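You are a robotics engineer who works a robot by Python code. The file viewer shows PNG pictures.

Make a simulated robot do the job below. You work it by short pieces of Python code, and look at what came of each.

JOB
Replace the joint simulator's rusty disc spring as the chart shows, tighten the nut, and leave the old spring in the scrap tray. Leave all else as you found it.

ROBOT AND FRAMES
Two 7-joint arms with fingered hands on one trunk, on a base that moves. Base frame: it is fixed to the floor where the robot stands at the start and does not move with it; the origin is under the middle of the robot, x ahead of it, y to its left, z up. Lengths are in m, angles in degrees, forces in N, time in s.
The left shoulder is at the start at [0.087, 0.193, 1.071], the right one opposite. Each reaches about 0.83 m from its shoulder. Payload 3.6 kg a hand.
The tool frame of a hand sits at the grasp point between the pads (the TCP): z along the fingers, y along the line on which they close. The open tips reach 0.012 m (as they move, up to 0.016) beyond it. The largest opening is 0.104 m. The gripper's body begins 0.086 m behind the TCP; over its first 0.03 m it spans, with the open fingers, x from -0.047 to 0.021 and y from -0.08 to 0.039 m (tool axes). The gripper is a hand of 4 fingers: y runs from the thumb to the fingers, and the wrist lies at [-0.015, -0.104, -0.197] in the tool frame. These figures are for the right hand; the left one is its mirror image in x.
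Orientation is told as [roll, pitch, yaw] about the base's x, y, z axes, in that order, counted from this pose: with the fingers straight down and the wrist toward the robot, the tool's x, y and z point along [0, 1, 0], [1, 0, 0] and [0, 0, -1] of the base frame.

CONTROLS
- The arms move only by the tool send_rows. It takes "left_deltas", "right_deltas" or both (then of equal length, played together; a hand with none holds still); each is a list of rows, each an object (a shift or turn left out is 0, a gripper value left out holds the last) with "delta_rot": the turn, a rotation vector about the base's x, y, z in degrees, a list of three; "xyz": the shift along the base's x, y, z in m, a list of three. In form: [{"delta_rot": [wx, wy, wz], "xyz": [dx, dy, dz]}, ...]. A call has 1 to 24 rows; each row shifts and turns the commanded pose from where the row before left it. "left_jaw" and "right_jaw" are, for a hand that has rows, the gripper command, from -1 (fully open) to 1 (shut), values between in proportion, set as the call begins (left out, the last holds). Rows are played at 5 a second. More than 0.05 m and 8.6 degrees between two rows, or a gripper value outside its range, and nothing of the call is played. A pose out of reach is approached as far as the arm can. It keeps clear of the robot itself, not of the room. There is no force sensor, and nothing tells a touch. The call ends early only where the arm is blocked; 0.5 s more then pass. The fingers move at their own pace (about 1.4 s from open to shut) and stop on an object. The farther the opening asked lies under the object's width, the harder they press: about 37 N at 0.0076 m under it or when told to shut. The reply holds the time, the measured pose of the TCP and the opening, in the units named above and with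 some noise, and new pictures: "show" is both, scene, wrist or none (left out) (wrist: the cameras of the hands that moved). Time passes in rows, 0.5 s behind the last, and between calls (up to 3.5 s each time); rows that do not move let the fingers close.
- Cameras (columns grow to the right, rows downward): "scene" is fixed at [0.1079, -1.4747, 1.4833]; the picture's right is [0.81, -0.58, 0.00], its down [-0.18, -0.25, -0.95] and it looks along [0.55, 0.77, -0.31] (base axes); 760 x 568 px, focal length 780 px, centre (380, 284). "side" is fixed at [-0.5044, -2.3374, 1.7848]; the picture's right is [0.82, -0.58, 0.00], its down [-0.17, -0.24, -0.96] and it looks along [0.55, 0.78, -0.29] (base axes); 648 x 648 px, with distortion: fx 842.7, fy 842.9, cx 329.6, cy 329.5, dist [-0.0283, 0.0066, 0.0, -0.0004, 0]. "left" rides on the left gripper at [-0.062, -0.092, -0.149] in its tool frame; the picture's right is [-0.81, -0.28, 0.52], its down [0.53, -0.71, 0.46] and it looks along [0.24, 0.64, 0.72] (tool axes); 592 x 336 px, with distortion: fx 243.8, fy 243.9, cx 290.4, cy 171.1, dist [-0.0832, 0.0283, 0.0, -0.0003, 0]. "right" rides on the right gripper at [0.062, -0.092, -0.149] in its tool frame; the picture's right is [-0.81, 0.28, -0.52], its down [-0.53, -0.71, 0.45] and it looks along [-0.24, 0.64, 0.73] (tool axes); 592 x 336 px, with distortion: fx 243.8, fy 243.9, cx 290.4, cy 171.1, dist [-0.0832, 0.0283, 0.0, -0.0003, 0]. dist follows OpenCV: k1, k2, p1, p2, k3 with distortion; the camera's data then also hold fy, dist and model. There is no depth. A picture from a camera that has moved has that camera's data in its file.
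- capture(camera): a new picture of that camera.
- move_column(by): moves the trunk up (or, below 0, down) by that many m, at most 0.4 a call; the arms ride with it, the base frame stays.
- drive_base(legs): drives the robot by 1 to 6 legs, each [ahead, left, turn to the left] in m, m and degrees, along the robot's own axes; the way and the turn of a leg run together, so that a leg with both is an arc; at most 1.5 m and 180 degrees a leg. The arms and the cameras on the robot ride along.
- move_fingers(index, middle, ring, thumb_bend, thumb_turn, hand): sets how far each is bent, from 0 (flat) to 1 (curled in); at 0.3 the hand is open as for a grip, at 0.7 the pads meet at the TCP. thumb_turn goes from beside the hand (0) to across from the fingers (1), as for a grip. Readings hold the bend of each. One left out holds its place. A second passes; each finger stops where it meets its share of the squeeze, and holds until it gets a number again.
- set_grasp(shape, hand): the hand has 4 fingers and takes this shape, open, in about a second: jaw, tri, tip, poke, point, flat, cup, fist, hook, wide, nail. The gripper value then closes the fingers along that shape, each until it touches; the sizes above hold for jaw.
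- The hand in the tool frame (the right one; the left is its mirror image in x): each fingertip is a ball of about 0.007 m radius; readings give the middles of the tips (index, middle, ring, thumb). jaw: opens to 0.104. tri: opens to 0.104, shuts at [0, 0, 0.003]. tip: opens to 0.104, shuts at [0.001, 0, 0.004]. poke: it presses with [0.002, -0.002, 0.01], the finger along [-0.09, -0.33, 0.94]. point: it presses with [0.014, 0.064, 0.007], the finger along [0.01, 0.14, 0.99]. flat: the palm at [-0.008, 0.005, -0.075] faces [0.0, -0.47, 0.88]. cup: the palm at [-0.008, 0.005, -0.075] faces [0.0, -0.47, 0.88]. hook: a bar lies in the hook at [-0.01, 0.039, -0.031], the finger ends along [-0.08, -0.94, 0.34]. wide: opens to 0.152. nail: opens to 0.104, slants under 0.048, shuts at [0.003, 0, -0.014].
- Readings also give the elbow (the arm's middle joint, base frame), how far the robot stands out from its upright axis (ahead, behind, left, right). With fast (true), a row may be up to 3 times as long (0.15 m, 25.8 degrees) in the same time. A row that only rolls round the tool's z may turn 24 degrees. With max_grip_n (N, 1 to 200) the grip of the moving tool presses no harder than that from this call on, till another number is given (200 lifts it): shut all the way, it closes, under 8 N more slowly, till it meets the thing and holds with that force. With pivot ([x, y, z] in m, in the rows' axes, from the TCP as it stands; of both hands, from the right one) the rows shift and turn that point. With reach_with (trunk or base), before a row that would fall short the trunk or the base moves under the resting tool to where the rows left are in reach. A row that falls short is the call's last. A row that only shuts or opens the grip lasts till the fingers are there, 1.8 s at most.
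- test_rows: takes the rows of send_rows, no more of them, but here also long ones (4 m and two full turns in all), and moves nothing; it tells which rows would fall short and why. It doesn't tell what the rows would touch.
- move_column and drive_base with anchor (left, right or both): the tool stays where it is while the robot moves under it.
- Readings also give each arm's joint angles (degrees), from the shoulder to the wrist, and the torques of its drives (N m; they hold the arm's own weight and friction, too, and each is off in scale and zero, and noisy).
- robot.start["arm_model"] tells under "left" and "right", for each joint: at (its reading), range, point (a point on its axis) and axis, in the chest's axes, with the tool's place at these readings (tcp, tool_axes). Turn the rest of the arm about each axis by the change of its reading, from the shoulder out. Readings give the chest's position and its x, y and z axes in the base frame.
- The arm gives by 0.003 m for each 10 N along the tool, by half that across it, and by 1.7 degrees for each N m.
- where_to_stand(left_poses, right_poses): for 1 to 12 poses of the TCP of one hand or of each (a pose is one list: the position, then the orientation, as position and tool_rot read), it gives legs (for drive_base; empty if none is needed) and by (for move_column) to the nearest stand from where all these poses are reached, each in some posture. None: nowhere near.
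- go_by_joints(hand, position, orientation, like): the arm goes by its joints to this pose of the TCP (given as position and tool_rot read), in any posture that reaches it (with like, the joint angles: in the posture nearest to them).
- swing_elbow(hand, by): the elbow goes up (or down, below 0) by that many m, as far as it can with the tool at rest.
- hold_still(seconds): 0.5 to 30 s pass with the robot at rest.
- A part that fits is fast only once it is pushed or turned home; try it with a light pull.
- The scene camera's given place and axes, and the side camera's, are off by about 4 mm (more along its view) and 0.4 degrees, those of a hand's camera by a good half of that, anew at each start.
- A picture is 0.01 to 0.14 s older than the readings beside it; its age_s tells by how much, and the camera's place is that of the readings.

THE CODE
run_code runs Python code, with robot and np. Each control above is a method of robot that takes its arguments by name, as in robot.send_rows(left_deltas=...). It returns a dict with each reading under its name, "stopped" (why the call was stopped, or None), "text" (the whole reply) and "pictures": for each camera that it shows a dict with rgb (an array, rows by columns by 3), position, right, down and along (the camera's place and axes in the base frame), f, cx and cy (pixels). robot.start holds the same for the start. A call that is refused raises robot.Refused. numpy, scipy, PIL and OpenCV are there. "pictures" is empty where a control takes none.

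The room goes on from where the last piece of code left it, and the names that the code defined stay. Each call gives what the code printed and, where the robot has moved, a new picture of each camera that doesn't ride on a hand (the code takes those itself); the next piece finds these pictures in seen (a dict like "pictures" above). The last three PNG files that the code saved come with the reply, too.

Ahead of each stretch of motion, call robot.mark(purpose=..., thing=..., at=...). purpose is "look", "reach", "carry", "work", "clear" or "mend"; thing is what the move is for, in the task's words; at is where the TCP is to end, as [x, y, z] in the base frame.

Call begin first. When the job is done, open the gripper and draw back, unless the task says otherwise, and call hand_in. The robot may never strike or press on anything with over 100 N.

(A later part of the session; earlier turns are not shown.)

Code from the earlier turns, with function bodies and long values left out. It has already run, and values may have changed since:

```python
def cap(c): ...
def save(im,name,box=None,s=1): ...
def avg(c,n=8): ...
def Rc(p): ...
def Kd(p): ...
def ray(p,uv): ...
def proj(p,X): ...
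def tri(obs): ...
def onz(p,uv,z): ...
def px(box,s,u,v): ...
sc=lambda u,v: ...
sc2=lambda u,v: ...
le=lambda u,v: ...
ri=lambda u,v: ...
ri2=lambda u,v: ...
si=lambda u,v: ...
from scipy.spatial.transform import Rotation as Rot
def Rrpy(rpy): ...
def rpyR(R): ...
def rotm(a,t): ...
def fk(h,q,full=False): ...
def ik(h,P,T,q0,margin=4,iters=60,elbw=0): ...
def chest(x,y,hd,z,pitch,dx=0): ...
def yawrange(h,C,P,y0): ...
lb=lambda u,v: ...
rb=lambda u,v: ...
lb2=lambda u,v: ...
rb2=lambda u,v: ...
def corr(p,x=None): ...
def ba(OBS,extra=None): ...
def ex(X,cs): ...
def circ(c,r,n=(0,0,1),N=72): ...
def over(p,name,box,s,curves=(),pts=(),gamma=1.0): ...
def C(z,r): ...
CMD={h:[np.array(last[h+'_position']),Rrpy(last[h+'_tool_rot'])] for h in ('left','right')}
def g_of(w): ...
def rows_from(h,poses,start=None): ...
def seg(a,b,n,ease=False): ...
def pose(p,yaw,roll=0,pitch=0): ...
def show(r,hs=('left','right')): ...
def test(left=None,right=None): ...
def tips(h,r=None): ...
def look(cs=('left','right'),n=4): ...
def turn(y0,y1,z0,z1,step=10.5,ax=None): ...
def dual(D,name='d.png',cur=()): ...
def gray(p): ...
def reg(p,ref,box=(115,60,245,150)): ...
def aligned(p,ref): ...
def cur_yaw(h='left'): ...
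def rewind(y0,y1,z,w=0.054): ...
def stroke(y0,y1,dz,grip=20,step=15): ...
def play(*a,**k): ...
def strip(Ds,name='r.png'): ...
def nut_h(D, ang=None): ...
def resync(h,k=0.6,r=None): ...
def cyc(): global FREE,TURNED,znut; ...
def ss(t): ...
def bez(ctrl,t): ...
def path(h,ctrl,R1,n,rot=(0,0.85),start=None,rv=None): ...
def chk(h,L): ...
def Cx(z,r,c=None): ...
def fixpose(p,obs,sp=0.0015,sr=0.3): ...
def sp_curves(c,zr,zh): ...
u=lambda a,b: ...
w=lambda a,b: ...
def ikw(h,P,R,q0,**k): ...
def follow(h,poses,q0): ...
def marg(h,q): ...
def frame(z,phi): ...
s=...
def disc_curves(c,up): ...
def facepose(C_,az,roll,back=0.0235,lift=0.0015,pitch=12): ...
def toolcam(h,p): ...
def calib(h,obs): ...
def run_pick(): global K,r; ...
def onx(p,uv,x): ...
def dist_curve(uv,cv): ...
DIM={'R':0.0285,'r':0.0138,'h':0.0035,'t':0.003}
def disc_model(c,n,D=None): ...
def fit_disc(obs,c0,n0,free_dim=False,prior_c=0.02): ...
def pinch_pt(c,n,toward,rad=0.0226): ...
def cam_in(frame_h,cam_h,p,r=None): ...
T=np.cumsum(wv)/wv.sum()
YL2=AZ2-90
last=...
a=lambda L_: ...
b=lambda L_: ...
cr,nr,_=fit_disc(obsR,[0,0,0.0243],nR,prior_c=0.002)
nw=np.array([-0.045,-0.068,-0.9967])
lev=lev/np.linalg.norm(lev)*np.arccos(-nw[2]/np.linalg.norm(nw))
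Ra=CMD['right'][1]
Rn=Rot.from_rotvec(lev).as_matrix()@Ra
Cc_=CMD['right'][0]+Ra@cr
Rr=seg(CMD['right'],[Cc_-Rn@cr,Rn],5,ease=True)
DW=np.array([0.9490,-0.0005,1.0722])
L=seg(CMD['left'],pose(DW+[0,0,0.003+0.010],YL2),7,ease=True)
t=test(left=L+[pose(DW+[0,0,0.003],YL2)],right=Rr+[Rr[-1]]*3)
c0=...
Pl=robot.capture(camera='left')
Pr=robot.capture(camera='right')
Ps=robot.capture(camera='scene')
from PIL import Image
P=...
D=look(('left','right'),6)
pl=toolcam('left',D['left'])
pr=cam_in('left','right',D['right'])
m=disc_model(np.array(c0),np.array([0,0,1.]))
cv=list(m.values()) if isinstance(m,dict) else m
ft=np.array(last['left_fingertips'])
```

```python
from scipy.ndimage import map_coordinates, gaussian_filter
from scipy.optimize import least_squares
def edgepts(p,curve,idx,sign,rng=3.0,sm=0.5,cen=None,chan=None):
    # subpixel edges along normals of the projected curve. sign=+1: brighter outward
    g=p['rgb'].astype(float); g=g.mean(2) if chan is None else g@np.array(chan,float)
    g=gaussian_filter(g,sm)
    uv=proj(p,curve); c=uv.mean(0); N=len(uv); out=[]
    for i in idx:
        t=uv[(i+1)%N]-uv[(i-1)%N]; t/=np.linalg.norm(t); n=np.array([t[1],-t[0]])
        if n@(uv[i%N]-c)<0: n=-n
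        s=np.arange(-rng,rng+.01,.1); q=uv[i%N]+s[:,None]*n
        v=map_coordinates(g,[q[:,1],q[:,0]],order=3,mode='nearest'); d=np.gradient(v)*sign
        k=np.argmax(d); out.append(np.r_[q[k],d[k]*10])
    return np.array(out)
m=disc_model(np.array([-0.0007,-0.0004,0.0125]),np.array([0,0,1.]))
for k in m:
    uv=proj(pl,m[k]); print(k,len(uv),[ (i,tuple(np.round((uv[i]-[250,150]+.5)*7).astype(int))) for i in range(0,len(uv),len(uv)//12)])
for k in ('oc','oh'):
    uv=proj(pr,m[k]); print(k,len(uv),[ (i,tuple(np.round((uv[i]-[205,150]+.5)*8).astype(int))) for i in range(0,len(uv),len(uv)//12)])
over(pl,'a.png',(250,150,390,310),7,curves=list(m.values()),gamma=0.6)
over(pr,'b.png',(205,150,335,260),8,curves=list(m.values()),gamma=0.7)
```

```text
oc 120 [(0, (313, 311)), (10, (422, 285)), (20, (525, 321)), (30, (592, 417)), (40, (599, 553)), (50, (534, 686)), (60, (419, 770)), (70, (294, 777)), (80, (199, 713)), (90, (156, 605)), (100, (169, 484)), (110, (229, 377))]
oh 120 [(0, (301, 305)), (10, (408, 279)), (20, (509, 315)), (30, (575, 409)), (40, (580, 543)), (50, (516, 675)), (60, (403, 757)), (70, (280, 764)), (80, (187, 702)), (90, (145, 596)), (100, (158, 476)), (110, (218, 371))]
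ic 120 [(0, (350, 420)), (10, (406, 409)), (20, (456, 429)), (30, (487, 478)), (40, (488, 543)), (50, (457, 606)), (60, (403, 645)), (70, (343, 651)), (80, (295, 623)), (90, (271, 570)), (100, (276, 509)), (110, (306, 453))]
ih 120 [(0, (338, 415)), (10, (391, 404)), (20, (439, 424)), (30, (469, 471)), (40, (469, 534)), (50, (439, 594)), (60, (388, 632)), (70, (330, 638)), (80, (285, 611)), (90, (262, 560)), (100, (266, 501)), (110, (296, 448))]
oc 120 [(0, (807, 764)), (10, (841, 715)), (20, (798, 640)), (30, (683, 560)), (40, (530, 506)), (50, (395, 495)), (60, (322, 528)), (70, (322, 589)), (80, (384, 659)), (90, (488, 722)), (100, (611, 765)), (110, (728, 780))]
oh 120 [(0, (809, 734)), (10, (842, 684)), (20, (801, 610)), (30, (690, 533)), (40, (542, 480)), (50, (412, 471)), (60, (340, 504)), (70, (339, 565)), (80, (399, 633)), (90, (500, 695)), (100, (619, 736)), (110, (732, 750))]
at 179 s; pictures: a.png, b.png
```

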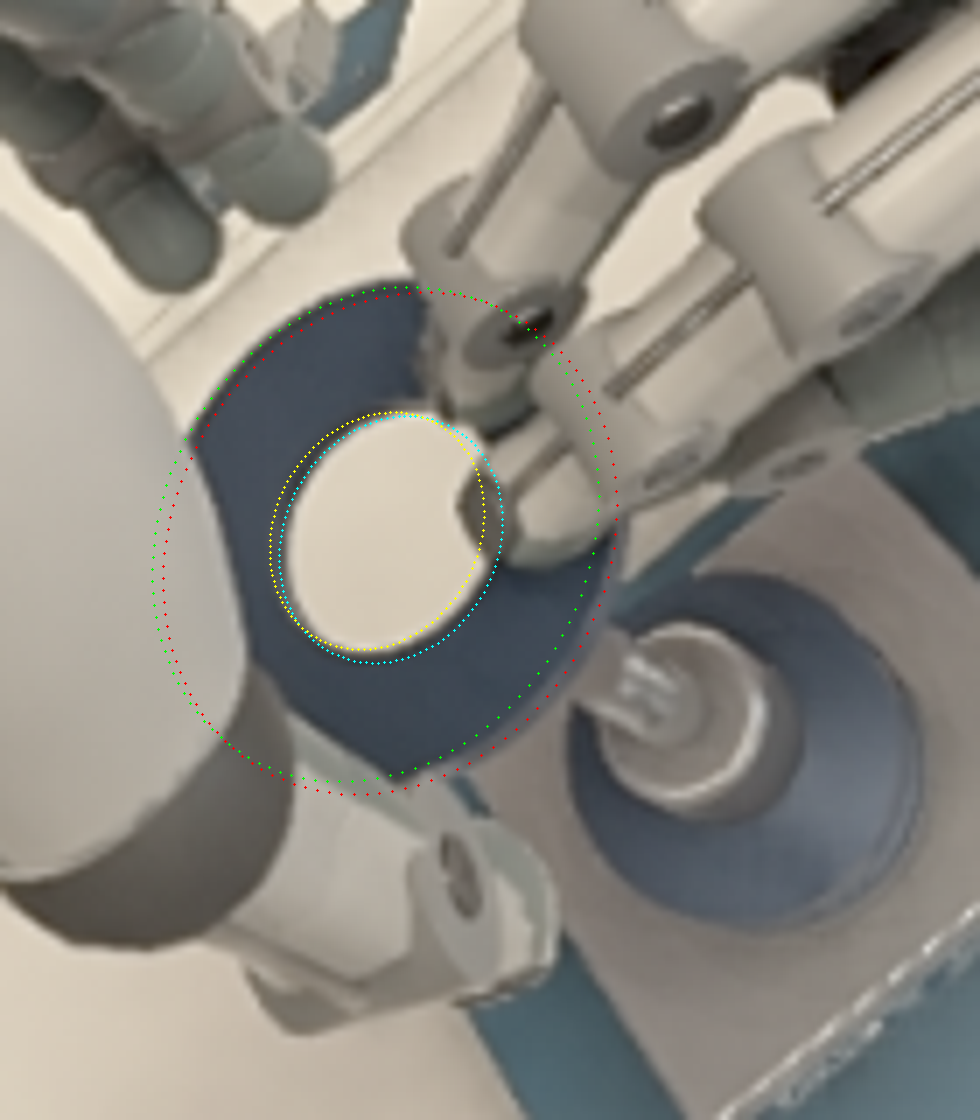

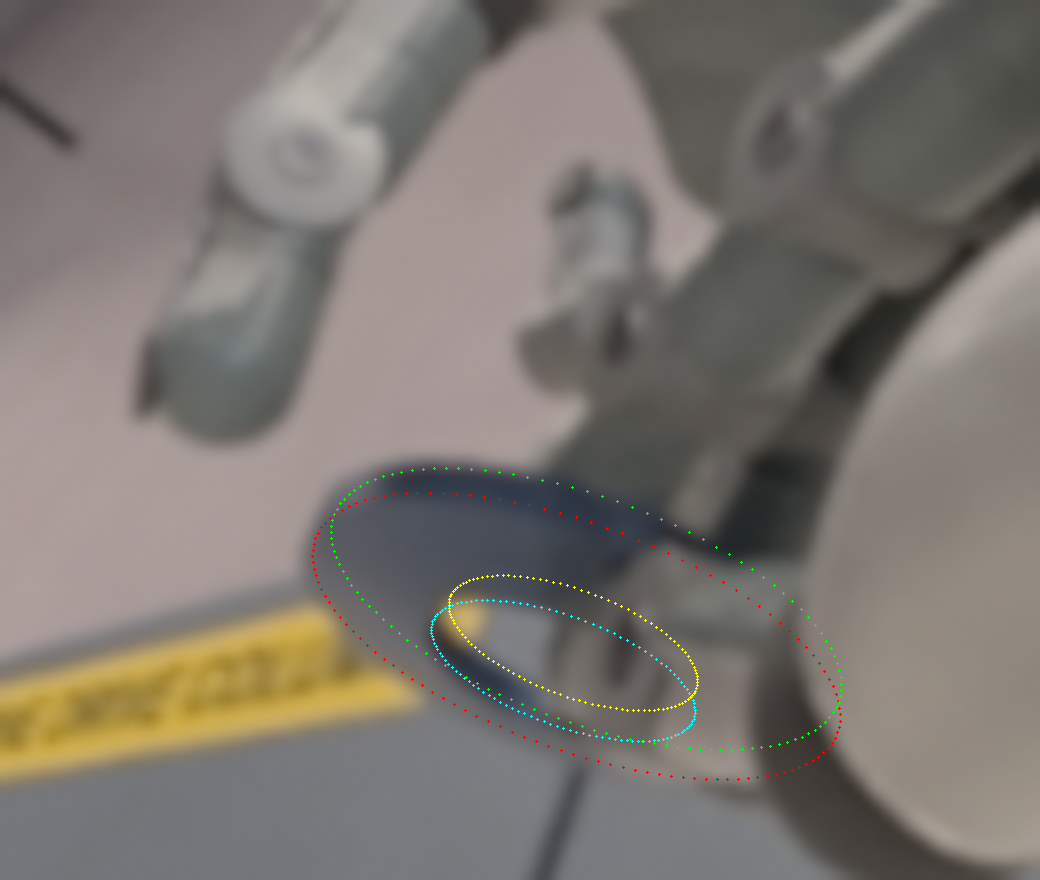

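```python
RL=CMD['left'][1].copy()
tgt=CMD['left'][0]+RL@np.array([-0.0015,-0.0008,0.0097])
robot.mark(purpose='reach',thing='new disc spring',at=[float(v) for v in tgt])
L=seg(CMD['left'],[tgt,RL],3)
play(left=L,lj=g_of(0.068),max_grip_n=10)
play(left=[[tgt,RL]],lj=1,max_grip_n=10)
print(last['left_fingertips'],last['right_fingertips'],last['left_bend'])
D=look(('left','right'),5)
pl=toolcam('left',D['left']); pr=cam_in('left','right',D['right'])
m=disc_model(np.array([0.0003,0,0.003]),np.array([0,0,1.]))
ft=np.array(last['left_fingertips'])
over(pl,'a.png',(240,140,390,310),7,curves=list(m.values()),pts=ft,gamma=0.6)
over(pr,'b.png',(205,150,335,260),8,curves=list(m.values()),pts=ft,gamma=0.7)
```

```text
t 179.7 stopped None
left [0.9491, -0.0017, 1.0761] [0.1, -0.2, -19.7] w 0.0706 | err mm [ 1.4 -0.1  0.6] deg [ 0.  -0.2  0.3]
   tips [[-0.0088, 0.041, 0.0038], [0.0089, 0.0409, 0.0047], [0.0251, -0.0069, -0.0546], [0.0002, -0.0418, 0.0031]] bend [0.43, 0.44, 0.95, 0.43, 0.99]
   q [145.4, 48.8, -114.5, 120.4, 73.2, -60.8, 65.5] tau [10.9, -1.99, 7.09, -0.68, -0.6, 0.25, 0.01] elb [0.7456, 0.3125, 1.3134]
t 181.0 stopped None
left [0.9494, -0.0016, 1.076] [0.1, -0.2, -19.7] w 0.0508 | err mm [1.7 0.  0.5] deg [ 0.  -0.2  0.3]
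   tips [[-0.0088, 0.0317, 0.0037], [0.0088, 0.0312, 0.0047], [0.0249, -0.007, -0.0565], [0.0003, -0.0359, 0.0028]] bend [0.51, 0.52, 0.96, 0.49, 1.0]
   q [145.4, 48.8, -114.5, 120.4, 73.2, -60.8, 65.6] tau [10.91, -1.79, 7.15, -0.44, -0.48, 0.34, 0.02] elb [0.7456, 0.3125, 1.3134]
[[-0.0088, 0.0317, 0.0037], [0.0088, 0.0312, 0.0047], [0.0249, -0.007, -0.0565], [0.0003, -0.0359, 0.0028]] [[0.0085, 0.0047, 0.0046], [-0.0106, 0.0063, 0.0048], [-0.0243, -0.0041, -0.0658], [0.0016, -0.0094, 0.0013]] [0.51, 0.52, 0.96, 0.49, 1.0]
at 181 s; pictures: scene, side, a.png, b.png
```

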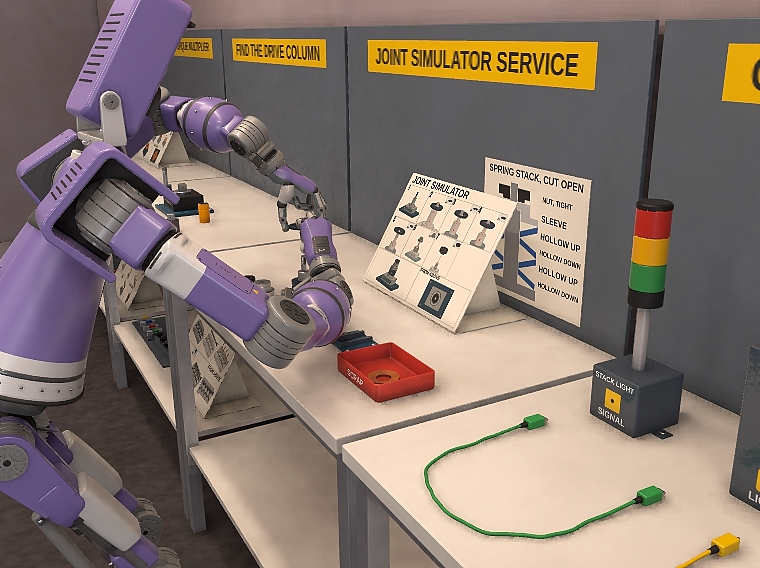

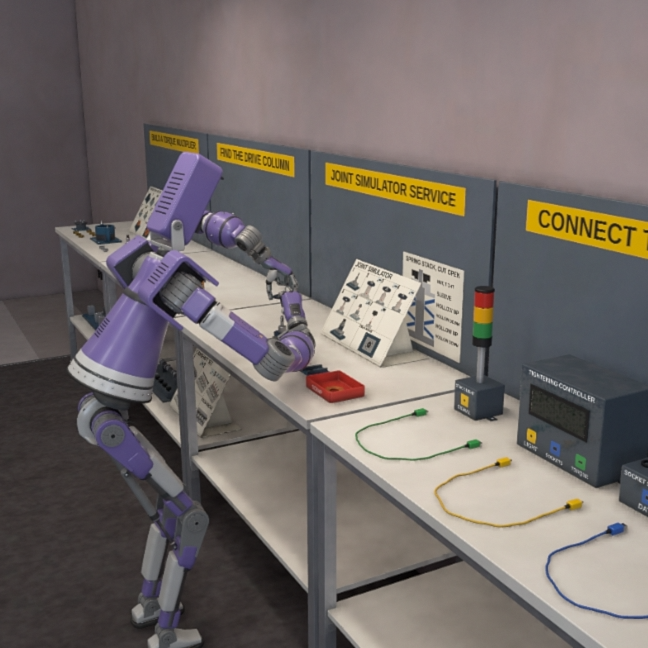

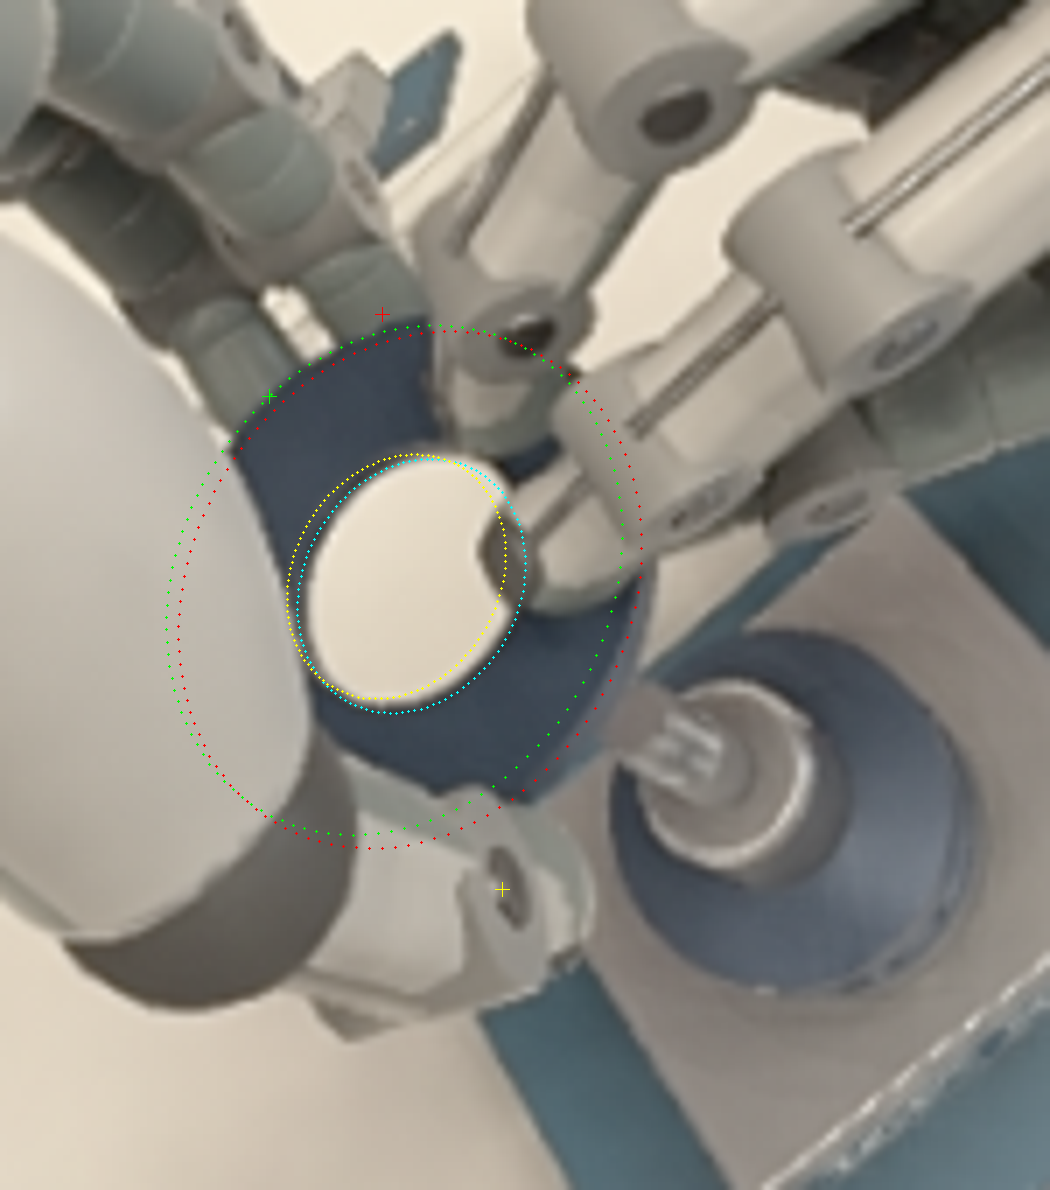

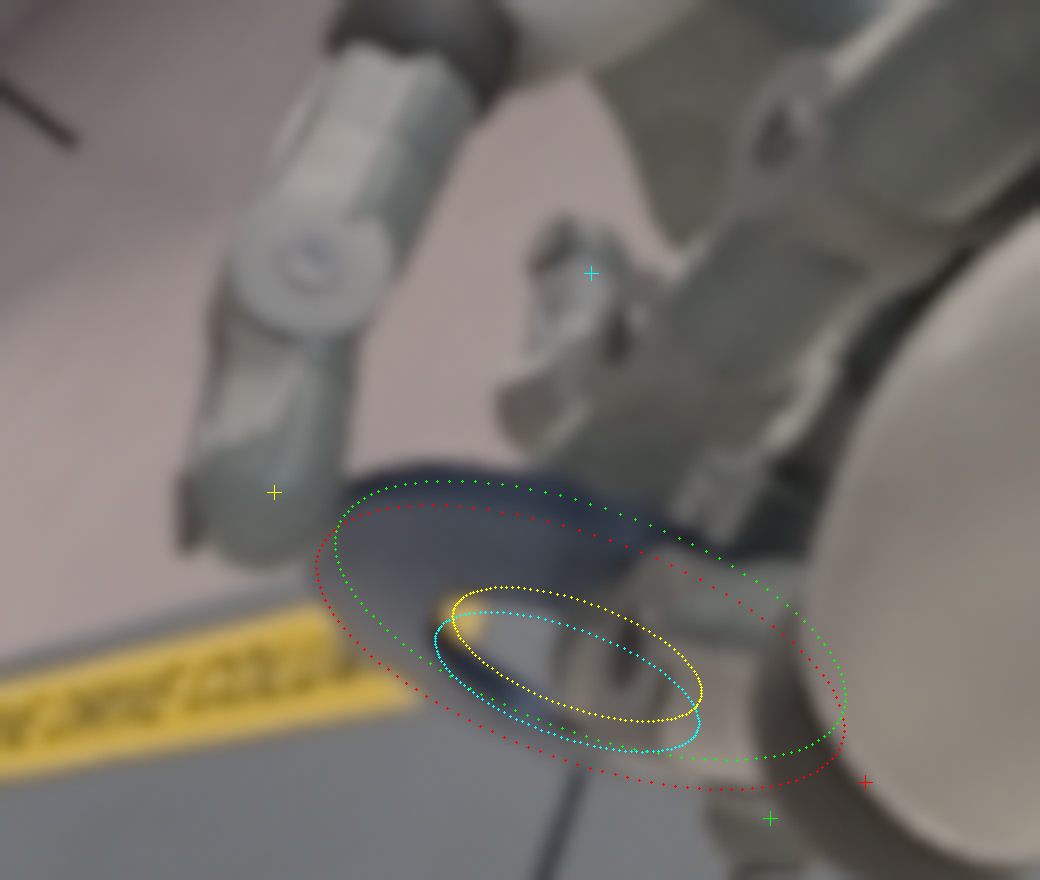

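```python
def dist_curve(p,curve,pts):
    uv=proj(p,curve); a=uv; b=np.roll(uv,-1,0); out=[]; c=uv.mean(0)
    for q in pts[:,:2]:
        d=b-a; t=np.clip(((q-a)*d).sum(1)/(d*d).sum(1),0,1); f=a+t[:,None]*d
        k=np.argmin(((f-q)**2).sum(1)); n=np.array([d[k,1],-d[k,0]]); n/=np.linalg.norm(n)
        if n@(f[k]-c)<0:n=-n
        out.append(n@(q-f[k]))
    return np.array(out)
m=disc_model(np.array([-0.001,-0.001,0.003]),np.array([0,0,1.]))
E={'oh':edgepts(pl,m['oh'],list(range(-9,9,2)),+1),
   'oc':edgepts(pl,m['oc'],list(range(33,39,1)),+1),
   'ic':edgepts(pl,m['ic'],list(range(-36,12,3)),-1),
   'ih':edgepts(pl,m['ih'],list(range(42,76,3)),-1)}
def res(x,E=E,z=None):
    n=np.array([x[3],x[4],1.]); n/=np.linalg.norm(n); mm=disc_model(x[:3],n)
    r=[dist_curve(pl,mm[k],E[k])-x[5]*(1 if k[0]=='i' else -1) for k in E]
    return np.r_[np.concatenate(r),(x[2]-0.0027)/0.002,x[3]/0.08,x[4]/0.08]
s=least_squares(res,[-0.001,-0.001,0.003,0,0,0],x_scale=[1e-3]*3+[.02,.02,.3]); print(np.round(s.x,4),np.std(s.fun))
cd=s.x[:3].copy(); nd=np.array([s.x[3],s.x[4],1.]); nd/=np.linalg.norm(nd)
mm=disc_model(cd,nd)
# stack in the tool frame by the readings
P=np.array(last['left_position']); Rm=CMD['left'][1]
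def T(X): return (np.asarray(X)-P)@Rm
cvs=[T(circ([0.9495,-0.0003,0.968],0.013)),T(circ([0.9495,-0.0003,0.9465],0.0283)),T(circ([0.9495,-0.0003,0.950],0.013)),T(circ([0.9495,-0.0003,1.0045],0.006))]
over(pl,'a.png',(240,140,390,310),7,curves=list(mm.values())+cvs,gamma=0.6)
print('disc centre world',P+Rm@cd)
```

```text
code71:4: RuntimeWarning: invalid value encountered in divide
  d=b-a; t=np.clip(((q-a)*d).sum(1)/(d*d).sum(1),0,1); f=a+t[:,None]*d
code71:5: RuntimeWarning: invalid value encountered in divide
  k=np.argmin(((f-q)**2).sum(1)); n=np.array([d[k,1],-d[k,0]]); n/=np.linalg.norm(n)
Traceback (most recent call last):
  File "code71", line 18, in <module>
    s=least_squares(res,[-0.001,-0.001,0.003,0,0,0],x_scale=[1e-3]*3+[.02,.02,.3]); print(np.round(s.x,4),np.std(s.fun))
ValueError: Residuals are not finite in the initial point.
at 181 s; pictures: none, as the robot has not moved
```

```python
def dist_curve(p,curve,pts):
    uv=proj(p,curve)
    if np.linalg.norm(uv[0]-uv[-1])<1e-6: uv=uv[:-1]
    a=uv; b=np.roll(uv,-1,0); out=[]; c=uv.mean(0); d=b-a; dd=(d*d).sum(1)
    for q in pts[:,:2]:
        t=np.clip(((q-a)*d).sum(1)/dd,0,1); f=a+t[:,None]*d
        k=np.argmin(((f-q)**2).sum(1)); n=np.array([d[k,1],-d[k,0]]); n/=np.linalg.norm(n)
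        if n@(f[k]-c)<0:n=-n
        out.append(n@(q-f[k]))
    return np.array(out)
s=least_squares(res,[-0.001,-0.001,0.003,0,0,0],x_scale=[1e-3]*3+[.02,.02,.3]); print(np.round(s.x,4),np.std(s.fun))
cd=s.x[:3].copy(); nd=np.array([s.x[3],s.x[4],1.]); nd/=np.linalg.norm(nd)
mm=disc_model(cd,nd)
P=np.array(last['left_position']); Rm=CMD['left'][1]
def T(X): return (np.asarray(X)-P)@Rm
cvs=[T(circ([0.9495,-0.0003,0.968],0.013)),T(circ([0.9495,-0.0003,0.9465],0.0283)),T(circ([0.9495,-0.0003,0.950],0.013)),T(circ([0.9495,-0.0003,1.0045],0.006))]
over(pl,'a.png',(240,140,390,310),7,curves=list(mm.values())+cvs,gamma=0.6)
print('disc centre world',P+Rm@cd)
```

```text
[-0.0005 -0.0021  0.0039 -0.0963  0.0713 -0.2215] 0.8670971375484955
disc centre world [ 0.9472403  -0.00129699  1.07205856]
at 181 s; pictures: a.png
```

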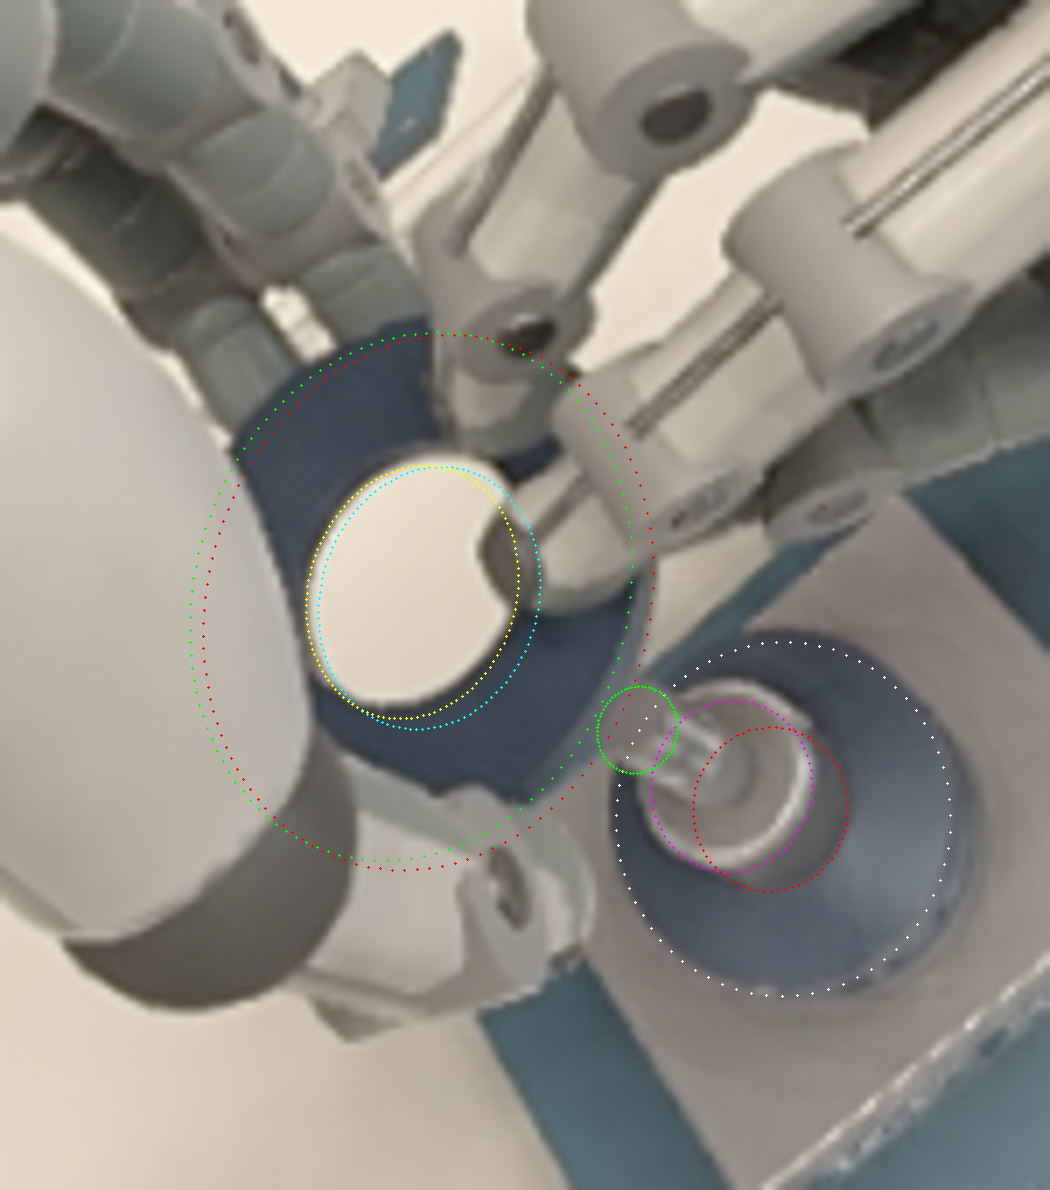

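```python
p0,R0=CMD['right'][0].copy(),CMD['right'][1].copy(); b=-R0[:,2]
W=pose([0.91,-0.23,1.01],35)
LR=[[p0+b*d,R0] for d in (0.008,0.026,0.05)]
LR+=path('right',[p0+b*0.13,np.array([0.905,-0.215,1.06]),W[0]],W[1],13,rot=(0,1.0),start=LR[-1])
for p,R_ in LR: print(np.round(p,3),np.round(R_[:,2],2),np.round(p+R_@[-0.015,-0.104,-0.197],3),np.round(p+R_@[0.062,-0.092,-0.149],3))
a=CMD['left']; tgt=np.array([0.950,-0.0001,0.980])
LL=[[a[0].copy(),RL]]*3
n=13
for i in range(1,n+1):
    u=min(1,i/10); e=u*u*(3-2*u); q=a[0]+(tgt-a[0])*e
    LL.append([q,RL])
print([round(l[0][2],4) for l in LL])
print(chk('right',LR),chk('left',LL))
print(test(left=LL,right=LR))
```

```text
[ 0.939 -0.031  1.075] [ 0.34  0.94 -0.05] [ 0.883 -0.226  0.981] [ 0.827 -0.154  0.991]
[ 0.932 -0.048  1.076] [ 0.34  0.94 -0.05] [ 0.877 -0.243  0.982] [ 0.821 -0.171  0.992]
[ 0.924 -0.07   1.077] [ 0.34  0.94 -0.05] [ 0.869 -0.265  0.983] [ 0.813 -0.193  0.994]
[ 0.922 -0.076  1.078] [ 0.3   0.95 -0.05] [ 0.874 -0.273  0.983] [ 0.816 -0.203  0.994]
[ 0.919 -0.086  1.078] [ 0.26  0.96 -0.05] [ 0.879 -0.284  0.983] [ 0.818 -0.217  0.994]
[ 0.916 -0.099  1.078] [ 0.22  0.97 -0.05] [ 0.885 -0.299  0.983] [ 0.82  -0.235  0.994]
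[ 0.912 -0.115  1.077] [ 0.17  0.98 -0.05] [ 0.891 -0.316  0.982] [ 0.824 -0.255  0.993]
[ 0.909 -0.133  1.074] [ 0.12  0.99 -0.05] [ 0.898 -0.335  0.98 ] [ 0.828 -0.278  0.991]
[ 0.907 -0.152  1.071] [ 0.07  1.   -0.05] [ 0.907 -0.354  0.976] [ 0.833 -0.301  0.987]
[ 0.905 -0.171  1.065] [ 0.01  1.   -0.05] [ 0.917 -0.373  0.97 ] [ 0.84  -0.323  0.981]
[ 0.905 -0.188  1.057] [-0.04  1.   -0.05] [ 0.927 -0.39   0.963] [ 0.848 -0.344  0.973]
[ 0.906 -0.204  1.047] [-0.09  0.99 -0.05] [ 0.938 -0.403  0.953] [ 0.857 -0.362  0.963]
[ 0.907 -0.216  1.036] [-0.14  0.99 -0.05] [ 0.95  -0.413  0.941] [ 0.867 -0.376  0.952]
[ 0.908 -0.224  1.025] [-0.19  0.98 -0.05] [ 0.96  -0.419  0.93 ] [ 0.875 -0.386  0.941]
[ 0.909 -0.228  1.016] [-0.23  0.97 -0.05] [ 0.969 -0.421  0.921] [ 0.883 -0.392  0.932]
[ 0.91 -0.23  1.01] [-0.26  0.96 -0.05] [ 0.976 -0.421  0.916] [ 0.89  -0.395  0.926]
[1.0755, 1.0755, 1.0755, 1.0728, 1.0656, 1.0549, 1.0419, 1.0278, 1.0136, 1.0006, 0.9899, 0.9827, 0.98, 0.98, 0.98, 0.98]
max step 0.024 3.09 16
max step 0.0141 0.0 16
None None
right hand would fall short: row 16 (row 16: joint 6 at its end (1 is at the shoulder); short by 0.007 m and 2.0 degrees; the last pose is in reach with the trunk moved by -0.1 m; with reach_with the robot looks for a place from which the rows are in reach)
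left fingertips at the last pose, as now bent (base frame): [[0.978, -0.019, 0.976], [0.983, -0.002, 0.976], [0.953, 0.026, 1.036], [0.917, 0.013, 0.977]]
right fingertips at the last pose, as now bent (base frame): [[0.898, -0.23, 1.015], [0.917, -0.224, 1.016], [0.95, -0.288, 1.009], [0.907, -0.23, 1.001]]
right hand would fall short: row 16 (row 16: joint 6 at its end (1 is at the shoulder); short by 0.007 m and 2.0 degrees; the last pose is in reach with the trunk moved by -0.1 m; with reach_with the robot looks for a place from which the rows are in reach)
left fingertips at the last pose, as now bent (base frame): [[0.978, -0.019, 0.976], [0.983, -0.002, 0.976], [0.953, 0.026, 1.036], [0.917, 0.013, 0.977]]
right fingertips at the last pose, as now bent (base frame): [[0.898, -0.23, 1.015], [0.917, -0.224, 1.016], [0.95, -0.288, 1.009], [0.907, -0.23, 1.001]]
at 181 s; pictures: scene, side
```

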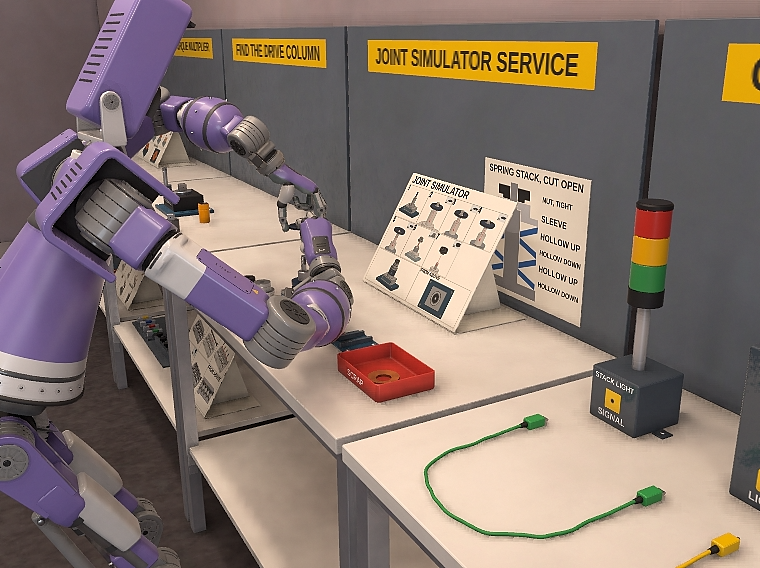

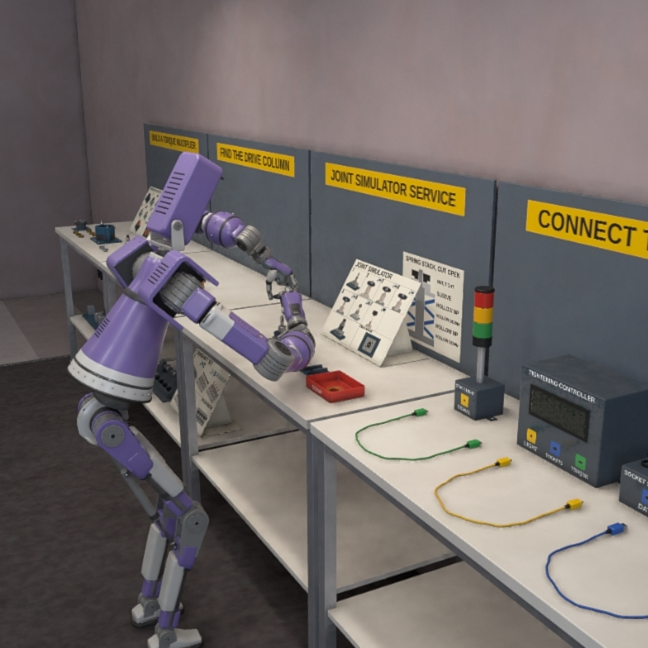

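```python
from scipy.spatial.transform import Rotation as Rot
from math import comb
def bez(P,u):
    n=len(P)-1; return sum(comb(n,i)*u**i*(1-u)**(n-i)*np.asarray(P[i],float) for i in range(n+1))
def sm(u): u=min(1,max(0,u)); return u*u*(3-2*u)
def trap(u,a=0.2):
    u=min(1,max(0,u)); v=1/(1-a)
    if u<a: return v*u*u/(2*a)
    if u>1-a: return 1-v*(1-u)**2/(2*a)
    return v*(u-a/2)
print(np.round(W[1],3))
rv=Rot.from_matrix(W[1]@R0.T).as_rotvec(); print(np.degrees(rv),np.degrees(np.linalg.norm(rv)))
LR=[[p0+b*d,R0] for d in (0.010,0.030)]
s0=p0+b*0.030; n=14
for i in range(1,n+1):
    u=i/n; e=1-(1-u)**1.6
    q=bez([s0,p0+b*0.12,np.array([0.905,-0.215,1.07]),W[0]],e)
    LR.append([q,Rot.from_rotvec(rv*trap(u,0.18)).as_matrix()@R0])
for p,R_ in LR: print(np.round(p,3),np.round(R_[:,2],2),np.round(p+R_@[-0.015,-0.104,-0.197],3),np.round(p+R_@[0.062,-0.092,-0.149],3),np.round(p+R_@[0,0.045,-0.05],3))
print(chk('right',LR),chk('left',LL))
test(left=LL,right=LR);
```

```text
[[-0.965 -0.001 -0.264]
 [-0.263  0.051  0.963]
 [ 0.013  0.999 -0.05 ]]
[ 0.  0. 35.] 35.0
[ 0.938 -0.033  1.075] [ 0.34  0.94 -0.05] [ 0.883 -0.228  0.981] [ 0.827 -0.156  0.992] [ 0.922 -0.078  1.123]
[ 0.931 -0.052  1.076] [ 0.34  0.94 -0.05] [ 0.876 -0.246  0.982] [ 0.82  -0.175  0.993] [ 0.916 -0.097  1.124]
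[ 0.922 -0.08   1.077] [ 0.33  0.94 -0.05] [ 0.869 -0.275  0.983] [ 0.812 -0.204  0.993] [ 0.907 -0.125  1.125]
[ 0.916 -0.106  1.077] [ 0.3   0.95 -0.05] [ 0.869 -0.303  0.982] [ 0.81  -0.233  0.993] [ 0.902 -0.151  1.124]
[ 0.912 -0.129  1.075] [ 0.25  0.97 -0.05] [ 0.875 -0.328  0.981] [ 0.812 -0.262  0.991] [ 0.9   -0.176  1.122]
[ 0.909 -0.15   1.071] [ 0.2   0.98 -0.05] [ 0.882 -0.351  0.977] [ 0.817 -0.288  0.988] [ 0.9   -0.197  1.119]
[ 0.907 -0.168  1.067] [ 0.14  0.99 -0.05] [ 0.892 -0.37   0.973] [ 0.823 -0.311  0.983] [ 0.901 -0.216  1.114]
[ 0.907 -0.184  1.061] [ 0.09  0.99 -0.05] [ 0.902 -0.386  0.967] [ 0.83  -0.331  0.978] [ 0.903 -0.231  1.109]
[ 0.907 -0.196  1.055] [ 0.04  1.   -0.05] [ 0.912 -0.399  0.96 ] [ 0.838 -0.347  0.971] [ 0.905 -0.244  1.102]
[ 0.907 -0.207  1.047] [-0.01  1.   -0.05] [ 0.924 -0.408  0.953] [ 0.846 -0.361  0.963] [ 0.908 -0.254  1.095]
[ 0.907 -0.215  1.039] [-0.07  1.   -0.05] [ 0.935 -0.415  0.945] [ 0.855 -0.372  0.956] [ 0.911 -0.262  1.087]
[ 0.908 -0.221  1.032] [-0.12  0.99 -0.05] [ 0.946 -0.419  0.937] [ 0.864 -0.38   0.948] [ 0.914 -0.268  1.079]
[ 0.909 -0.225  1.024] [-0.17  0.98 -0.05] [ 0.957 -0.421  0.93 ] [ 0.873 -0.387  0.941] [ 0.918 -0.272  1.072]
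[ 0.909 -0.228  1.018] [-0.22  0.97 -0.05] [ 0.968 -0.421  0.923] [ 0.882 -0.391  0.934] [ 0.921 -0.274  1.065]
[ 0.91  -0.229  1.013] [-0.25  0.97 -0.05] [ 0.974 -0.421  0.918] [ 0.888 -0.394  0.929] [ 0.922 -0.275  1.06 ]
[ 0.91 -0.23  1.01] [-0.26  0.96 -0.05] [ 0.976 -0.421  0.916] [ 0.89  -0.395  0.926] [ 0.923 -0.276  1.057]
max step 0.0295 3.05 16
max step 0.0141 0.0 16
None None
right hand would fall short: row 15 (row 15: joint 6 at its end (1 is at the shoulder); short by 0.006 m and 2.0 degrees; the last pose is in reach with the trunk moved by -0.1 m; with reach_with the robot looks for a place from which the rows are in reach)
left fingertips at the last pose, as now bent (base frame): [[0.978, -0.019, 0.976], [0.983, -0.002, 0.976], [0.953, 0.026, 1.036], [0.917, 0.013, 0.977]]
right fingertips at the last pose, as now bent (base frame): [[0.899, -0.23, 1.015], [0.917, -0.225, 1.016], [0.95, -0.289, 1.009], [0.907, -0.23, 1.001]]
at 181 s; pictures: scene, side
```

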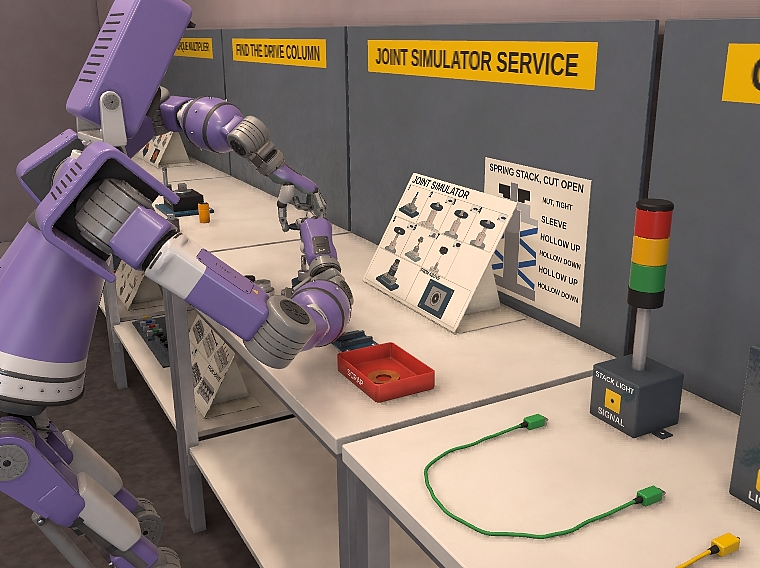

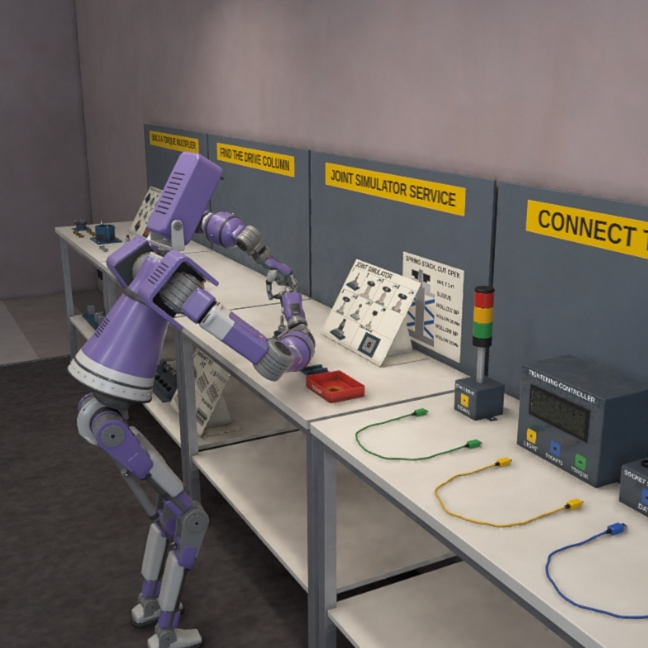

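```python
RR0=R0.copy()
R0=np.array([[0,1,0],[1,0,0],[0,0,-1.]])
import types,dis
def gl(code):
    o=set(i.argval for i in dis.get_instructions(code) if i.opname in('LOAD_GLOBAL','STORE_GLOBAL'))
    for c in code.co_consts:
        if isinstance(c,types.CodeType): o|=gl(c)
    return o
import builtins
G_=globals()
for nm,f_ in list(G_.items()):
    if isinstance(f_,types.FunctionType) and f_.__code__.co_filename.startswith('code'):
        print(nm,f_.__code__.co_filename,sorted(x for x in gl(f_.__code__) if not hasattr(builtins,x) and x!='np'))
print(pose([0,0,0],-20)[1])
```

```text
cap code1 ['robot']
save code1 ['Image']
avg code2 ['cap']
Rc code3 []
Kd code3 []
ray code3 ['Kd', 'Rc', 'cv2']
proj code3 ['Kd', 'Rc', 'cv2']
tri code3 ['proj', 'ray']
onz code3 ['ray']
px code4 []
sc code4 ['A', 'px']
sc2 code4 ['A', 'px']
le code4 ['A', 'px']
ri code4 ['A', 'px']
ri2 code4 ['A', 'px']
si code4 ['A', 'px']
Rrpy code6 ['R0', 'Rot']
rpyR code6 ['R0', 'Rot']
rotm code6 []
fk code6 ['AM', 'rotm']
ik code6 ['AM', 'Rot', 'fk']
chest code6 ['Rot']
yawrange code6 ['AM', 'Rrpy', 'ik']
lb code9 ['B', 'px']
rb code9 ['B', 'px']
lb2 code9 ['B', 'px']
rb2 code9 ['B', 'px']
corr code9 ['CORR', 'Rc', 'Rot']
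ba code9 ['CN', 'corr', 'least_squares', 'proj', 'tri']
ex code9 []
circ code10 []
over code10 ['Image', 'corr', 'cv2', 'proj']
C code10 ['ST', 'circ']
g_of code11 []
rows_from code11 ['CMD', 'Rot']
seg code11 ['Rot']
pose code11 ['Rrpy']
show code11 ['CMD', 'Rot', 'Rrpy']
play code19 ['_play']
test code11 ['robot', 'rows_from']
tips code12 ['Rrpy', 'last']
look code13 ['avg']
turn code15 ['AX', 'pose']
dual code15 ['Image', 'over']
T code72 ['P', 'Rm']
gray code18 []
reg code18 ['cv2', 'gray']
aligned code18 ['cv2', 'reg']
cur_yaw code19 ['CMD', 'rpyR']
rewind code19 ['CMD', 'g_of', 'play', 'turn']
stroke code19 ['CMD', 'play', 'turn']
_play code11 ['CMD', 'LOG', 'last', 'robot', 'rows_from', 'show']
strip code19 ['C', 'D0', 'Image', 'aligned', 'over']
nut_h code21 ['D0', 'REF', 'aligned', 'map_coordinates', 'proj']
resync code21 ['CMD', 'last']
cyc code22 ['CMD', 'FREE', 'HS', 'TURNED', 'YA', 'YB', 'look', 'nut_h', 'resync', 'rewind', 'stroke', 'znut']
ss code24 []
bez code74 ['comb']
path code24 ['CMD', 'Rot', 'bez', 'ss']
chk code24 ['rows_from']
Cx code28 ['AX', 'circ']
fixpose code29 ['corr', 'least_squares', 'proj']
sp_curves code35 ['circ']
w code35 ['px']
ikw code36 ['CH', 'ik']
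follow code36 ['ikw']
marg code36 ['AM']
frame code36 ['rotm']
res code71 ['disc_model', 'dist_curve', 'pl']
disc_curves code43 ['circ']
facepose code45 ['rotm']
toolcam code48 ['MOUNT']
calib code48 ['CORR', 'J1', 'corr', 'least_squares', 'proj', 'toolcam']
run_pick code51 ['K', 'L', 'PK', 'PLH', 'Rr', 'YK', 'corr', 'gray', 'look', 'play', 'pose', 'proj', 'r', 'robot', 'show', 'toolcam']
onx code53 ['ray']
dist_curve code72 ['proj']
disc_model code57 ['DIM', 'circ']
fit_disc code57 ['DIM', 'disc_model', 'dist_curve', 'least_squares', 'proj']
pinch_pt code58 ['DIM']
cam_in code63 ['Rrpy', 'corr', 'last', 'toolcam']
f code45 ['rotm']
edgepts code69 ['gaussian_filter', 'map_coordinates', 'proj']
sm code74 []
trap code74 []
gl code75 ['dis', 'gl', 'types']
[[ 0.34202014  0.93969262  0.        ]
 [ 0.93969262 -0.34202014  0.        ]
 [ 0.          0.         -1.        ]]
at 181 s; pictures: none, as the robot has not moved
```

```python
WP=pose([0.91,-0.23,1.01],35); bk=-RR0[:,2]
rv_=Rot.from_matrix(WP[1]@RR0.T).as_rotvec(); print(np.degrees(rv_),np.degrees(np.linalg.norm(rv_)))
LR=[[p0+bk*d_,RR0] for d_ in (0.010,0.030)]
s0=p0+bk*0.030; n=14
for i in range(1,n+1):
    u=i/n; e=1-(1-u)**1.6
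    q=bez([s0,p0+bk*0.12,np.array([0.905,-0.215,1.07]),WP[0]],e)
    LR.append([q,Rot.from_rotvec(rv_*trap(u,0.18)).as_matrix()@RR0])
for p_,R_ in LR: print(np.round(p_,3),np.round(R_[:,2],2),np.round(p_+R_@[-0.015,-0.104,-0.197],3),np.round(p_+R_@[0.062,-0.092,-0.149],3),np.round(p_+R_@[0,0.045,-0.05],3))
chk('right',LR);chk('left',LL)
test(left=LL,right=LR);
```

```text
[-70.49885619  53.099184   -27.56106787] 92.46201667729088
[ 0.938 -0.033  1.075] [ 0.34  0.94 -0.05] [ 0.883 -0.228  0.981] [ 0.827 -0.156  0.992] [ 0.922 -0.078  1.123]
[ 0.931 -0.052  1.076] [ 0.34  0.94 -0.05] [ 0.876 -0.246  0.982] [ 0.82  -0.175  0.993] [ 0.916 -0.097  1.124]
[ 0.922 -0.08   1.077] [ 0.34  0.94 -0.08] [ 0.864 -0.276  0.988] [ 0.809 -0.204  0.998] [ 0.907 -0.124  1.126]
[ 0.916 -0.106  1.077] [ 0.36  0.92 -0.15] [ 0.849 -0.305  1.003] [ 0.796 -0.231  1.011] [ 0.902 -0.146  1.129]
[ 0.912 -0.129  1.075] [ 0.38  0.88 -0.27] [ 0.832 -0.332  1.027] [ 0.782 -0.255  1.031] [ 0.9   -0.164  1.132]
[ 0.909 -0.15   1.071] [ 0.39  0.83 -0.39] [ 0.818 -0.353  1.053] [ 0.772 -0.274  1.052] [ 0.901 -0.178  1.132]
[ 0.907 -0.168  1.067] [ 0.39  0.77 -0.51] [ 0.807 -0.368  1.077] [ 0.765 -0.287  1.072] [ 0.904 -0.189  1.131]
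[ 0.907 -0.184  1.061] [ 0.37  0.69 -0.62] [ 0.801 -0.376  1.101] [ 0.76  -0.295  1.09 ] [ 0.907 -0.197  1.127]
[ 0.907 -0.196  1.055] [ 0.34  0.6  -0.72] [ 0.797 -0.379  1.123] [ 0.759 -0.297  1.107] [ 0.912 -0.203  1.121]
[ 0.907 -0.207  1.047] [ 0.31  0.51 -0.81] [ 0.797 -0.375  1.144] [ 0.761 -0.294  1.121] [ 0.918 -0.207  1.114]
[ 0.907 -0.215  1.039] [ 0.26  0.41 -0.88] [ 0.799 -0.367  1.162] [ 0.765 -0.287  1.134] [ 0.924 -0.208  1.104]
[ 0.908 -0.221  1.032] [ 0.2   0.3  -0.93] [ 0.805 -0.354  1.178] [ 0.771 -0.276  1.144] [ 0.93  -0.208  1.094]
[ 0.909 -0.225  1.024] [ 0.13  0.19 -0.97] [ 0.813 -0.337  1.192] [ 0.78  -0.262  1.153] [ 0.936 -0.207  1.083]
[ 0.909 -0.228  1.018] [ 0.06  0.09 -0.99] [ 0.823 -0.319  1.203] [ 0.789 -0.246  1.158] [ 0.942 -0.205  1.072]
[ 0.91  -0.229  1.013] [ 0.02  0.02 -1.  ] [ 0.831 -0.306  1.207] [ 0.797 -0.235  1.16 ] [ 0.946 -0.204  1.064]
[ 0.91 -0.23  1.01] [ 0.  0. -1.] [ 0.833 -0.302  1.207] [ 0.799 -0.232  1.159] [ 0.947 -0.204  1.06 ]
max step 0.0295 8.05 16
max step 0.0141 0.0 16
every row is in reach
left fingertips at the last pose, as now bent (base frame): [[0.978, -0.019, 0.976], [0.983, -0.002, 0.976], [0.953, 0.026, 1.036], [0.917, 0.013, 0.977]]
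right fingertips at the last pose, as now bent (base frame): [[0.907, -0.221, 1.006], [0.919, -0.236, 1.006], [0.92, -0.254, 1.076], [0.9, -0.236, 1.008]]
at 181 s; pictures: scene, side
```

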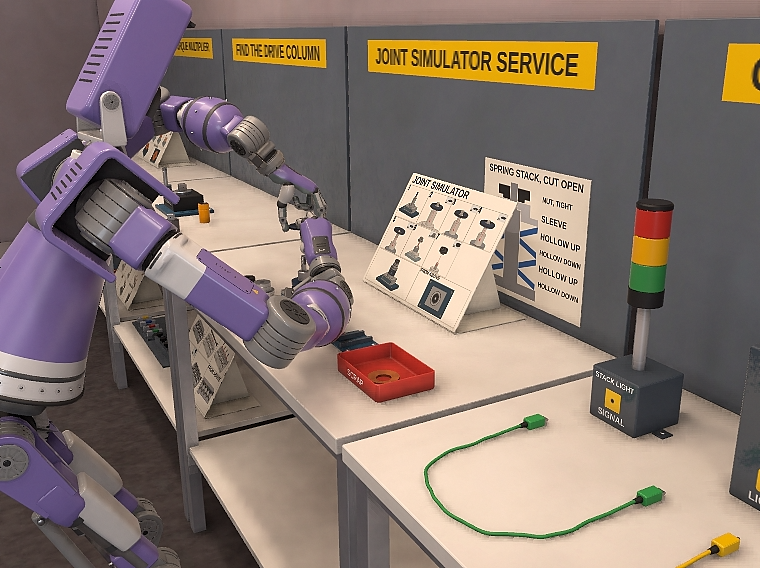

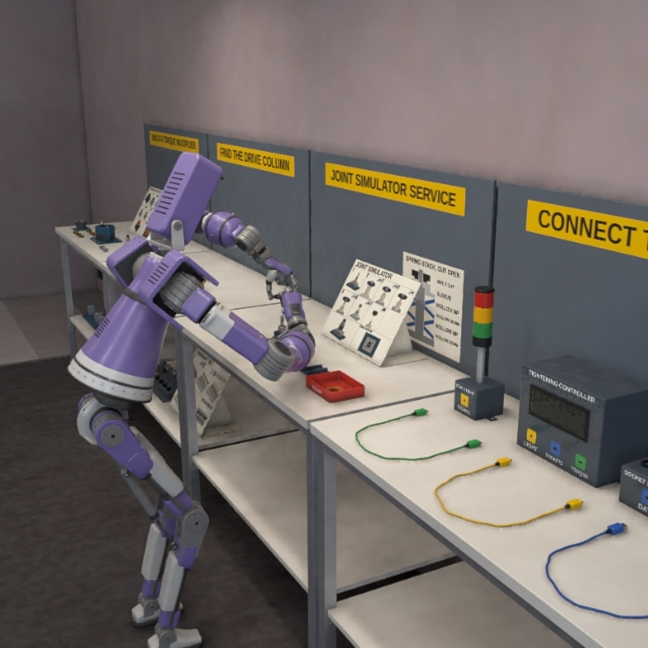

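```python
robot.mark(purpose='clear',thing='new disc spring',at=[0.91,-0.23,1.01])
play(right=[[p0.copy(),RR0]],rj=g_of(0.024))
print('left w',last['left_width'],last['left_fingertips'])
if 0.045<last['left_width']<0.056:
    robot.mark(purpose='carry',thing='new disc spring',at=[0.950,0.0,0.980])
    play(left=LL,right=LR)
G1=look(('left','right'),4)
print(last['left_fingertips'])
pl=toolcam('left',G1['left'])
mm=disc_model(np.array([-0.0009,-0.0015,0.003]),np.array([0,0,1.]))
Pp=np.array(last['left_position']); Rl_=Rrpy(*last['left_tool_rot']) if Rrpy.__code__.co_argcount==3 else Rrpy(last['left_tool_rot'])
cvs=[(circ([0.9495,-0.0003,0.968],0.013)-Pp)@Rl_,(circ([0.9495,-0.0003,1.0045],0.006)-Pp)@Rl_]
over(pl,'a.png',(250,150,370,290),8,curves=list(mm.values())+cvs,gamma=0.6)
uv=proj(G1['right'],np.array([[0.9495,0,0.968]]))[0]; print(uv)
bx=(int(uv[0])-50,int(uv[1])-45,int(uv[0])+50,int(uv[1])+45)
over(G1['right'],'b.png',bx,10,gamma=0.7)
```

```text
t 182.7 stopped None
right [0.9395, -0.0237, 1.0754] [11.4, -87.0, 59.2] w 0.0234 | err mm [-1.7 -0.3  0.6] deg [-0.1 -0.1  0.3]
   tips [[0.0092, 0.0193, 0.0051], [-0.0094, 0.019, 0.005], [-0.0248, -0.0069, -0.056], [-0.0006, -0.0195, 0.0036]] bend [0.6, 0.61, 0.95, 0.6, 1.0]
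   q [70.6, 27.8, -68.1, 86.9, 22.2, 44.5, 37.8] tau [14.53, 0.52, 5.37, 4.38, 0.49, 0.72, -0.05] elb [0.6658, -0.4081, 1.0156]
left w 0.0238 [[-0.0084, 0.0131, 0.002], [0.0086, 0.0136, 0.0006], [0.0251, -0.004, -0.0659], [-0.0011, -0.0118, -0.0006]]
[[-0.0084, 0.0131, 0.002], [0.0086, 0.0136, 0.0006], [0.0251, -0.004, -0.0659], [-0.0011, -0.0118, -0.0006]]
[212.85430085 383.89147848]
at 183 s; pictures: scene, side, a.png, b.png
```

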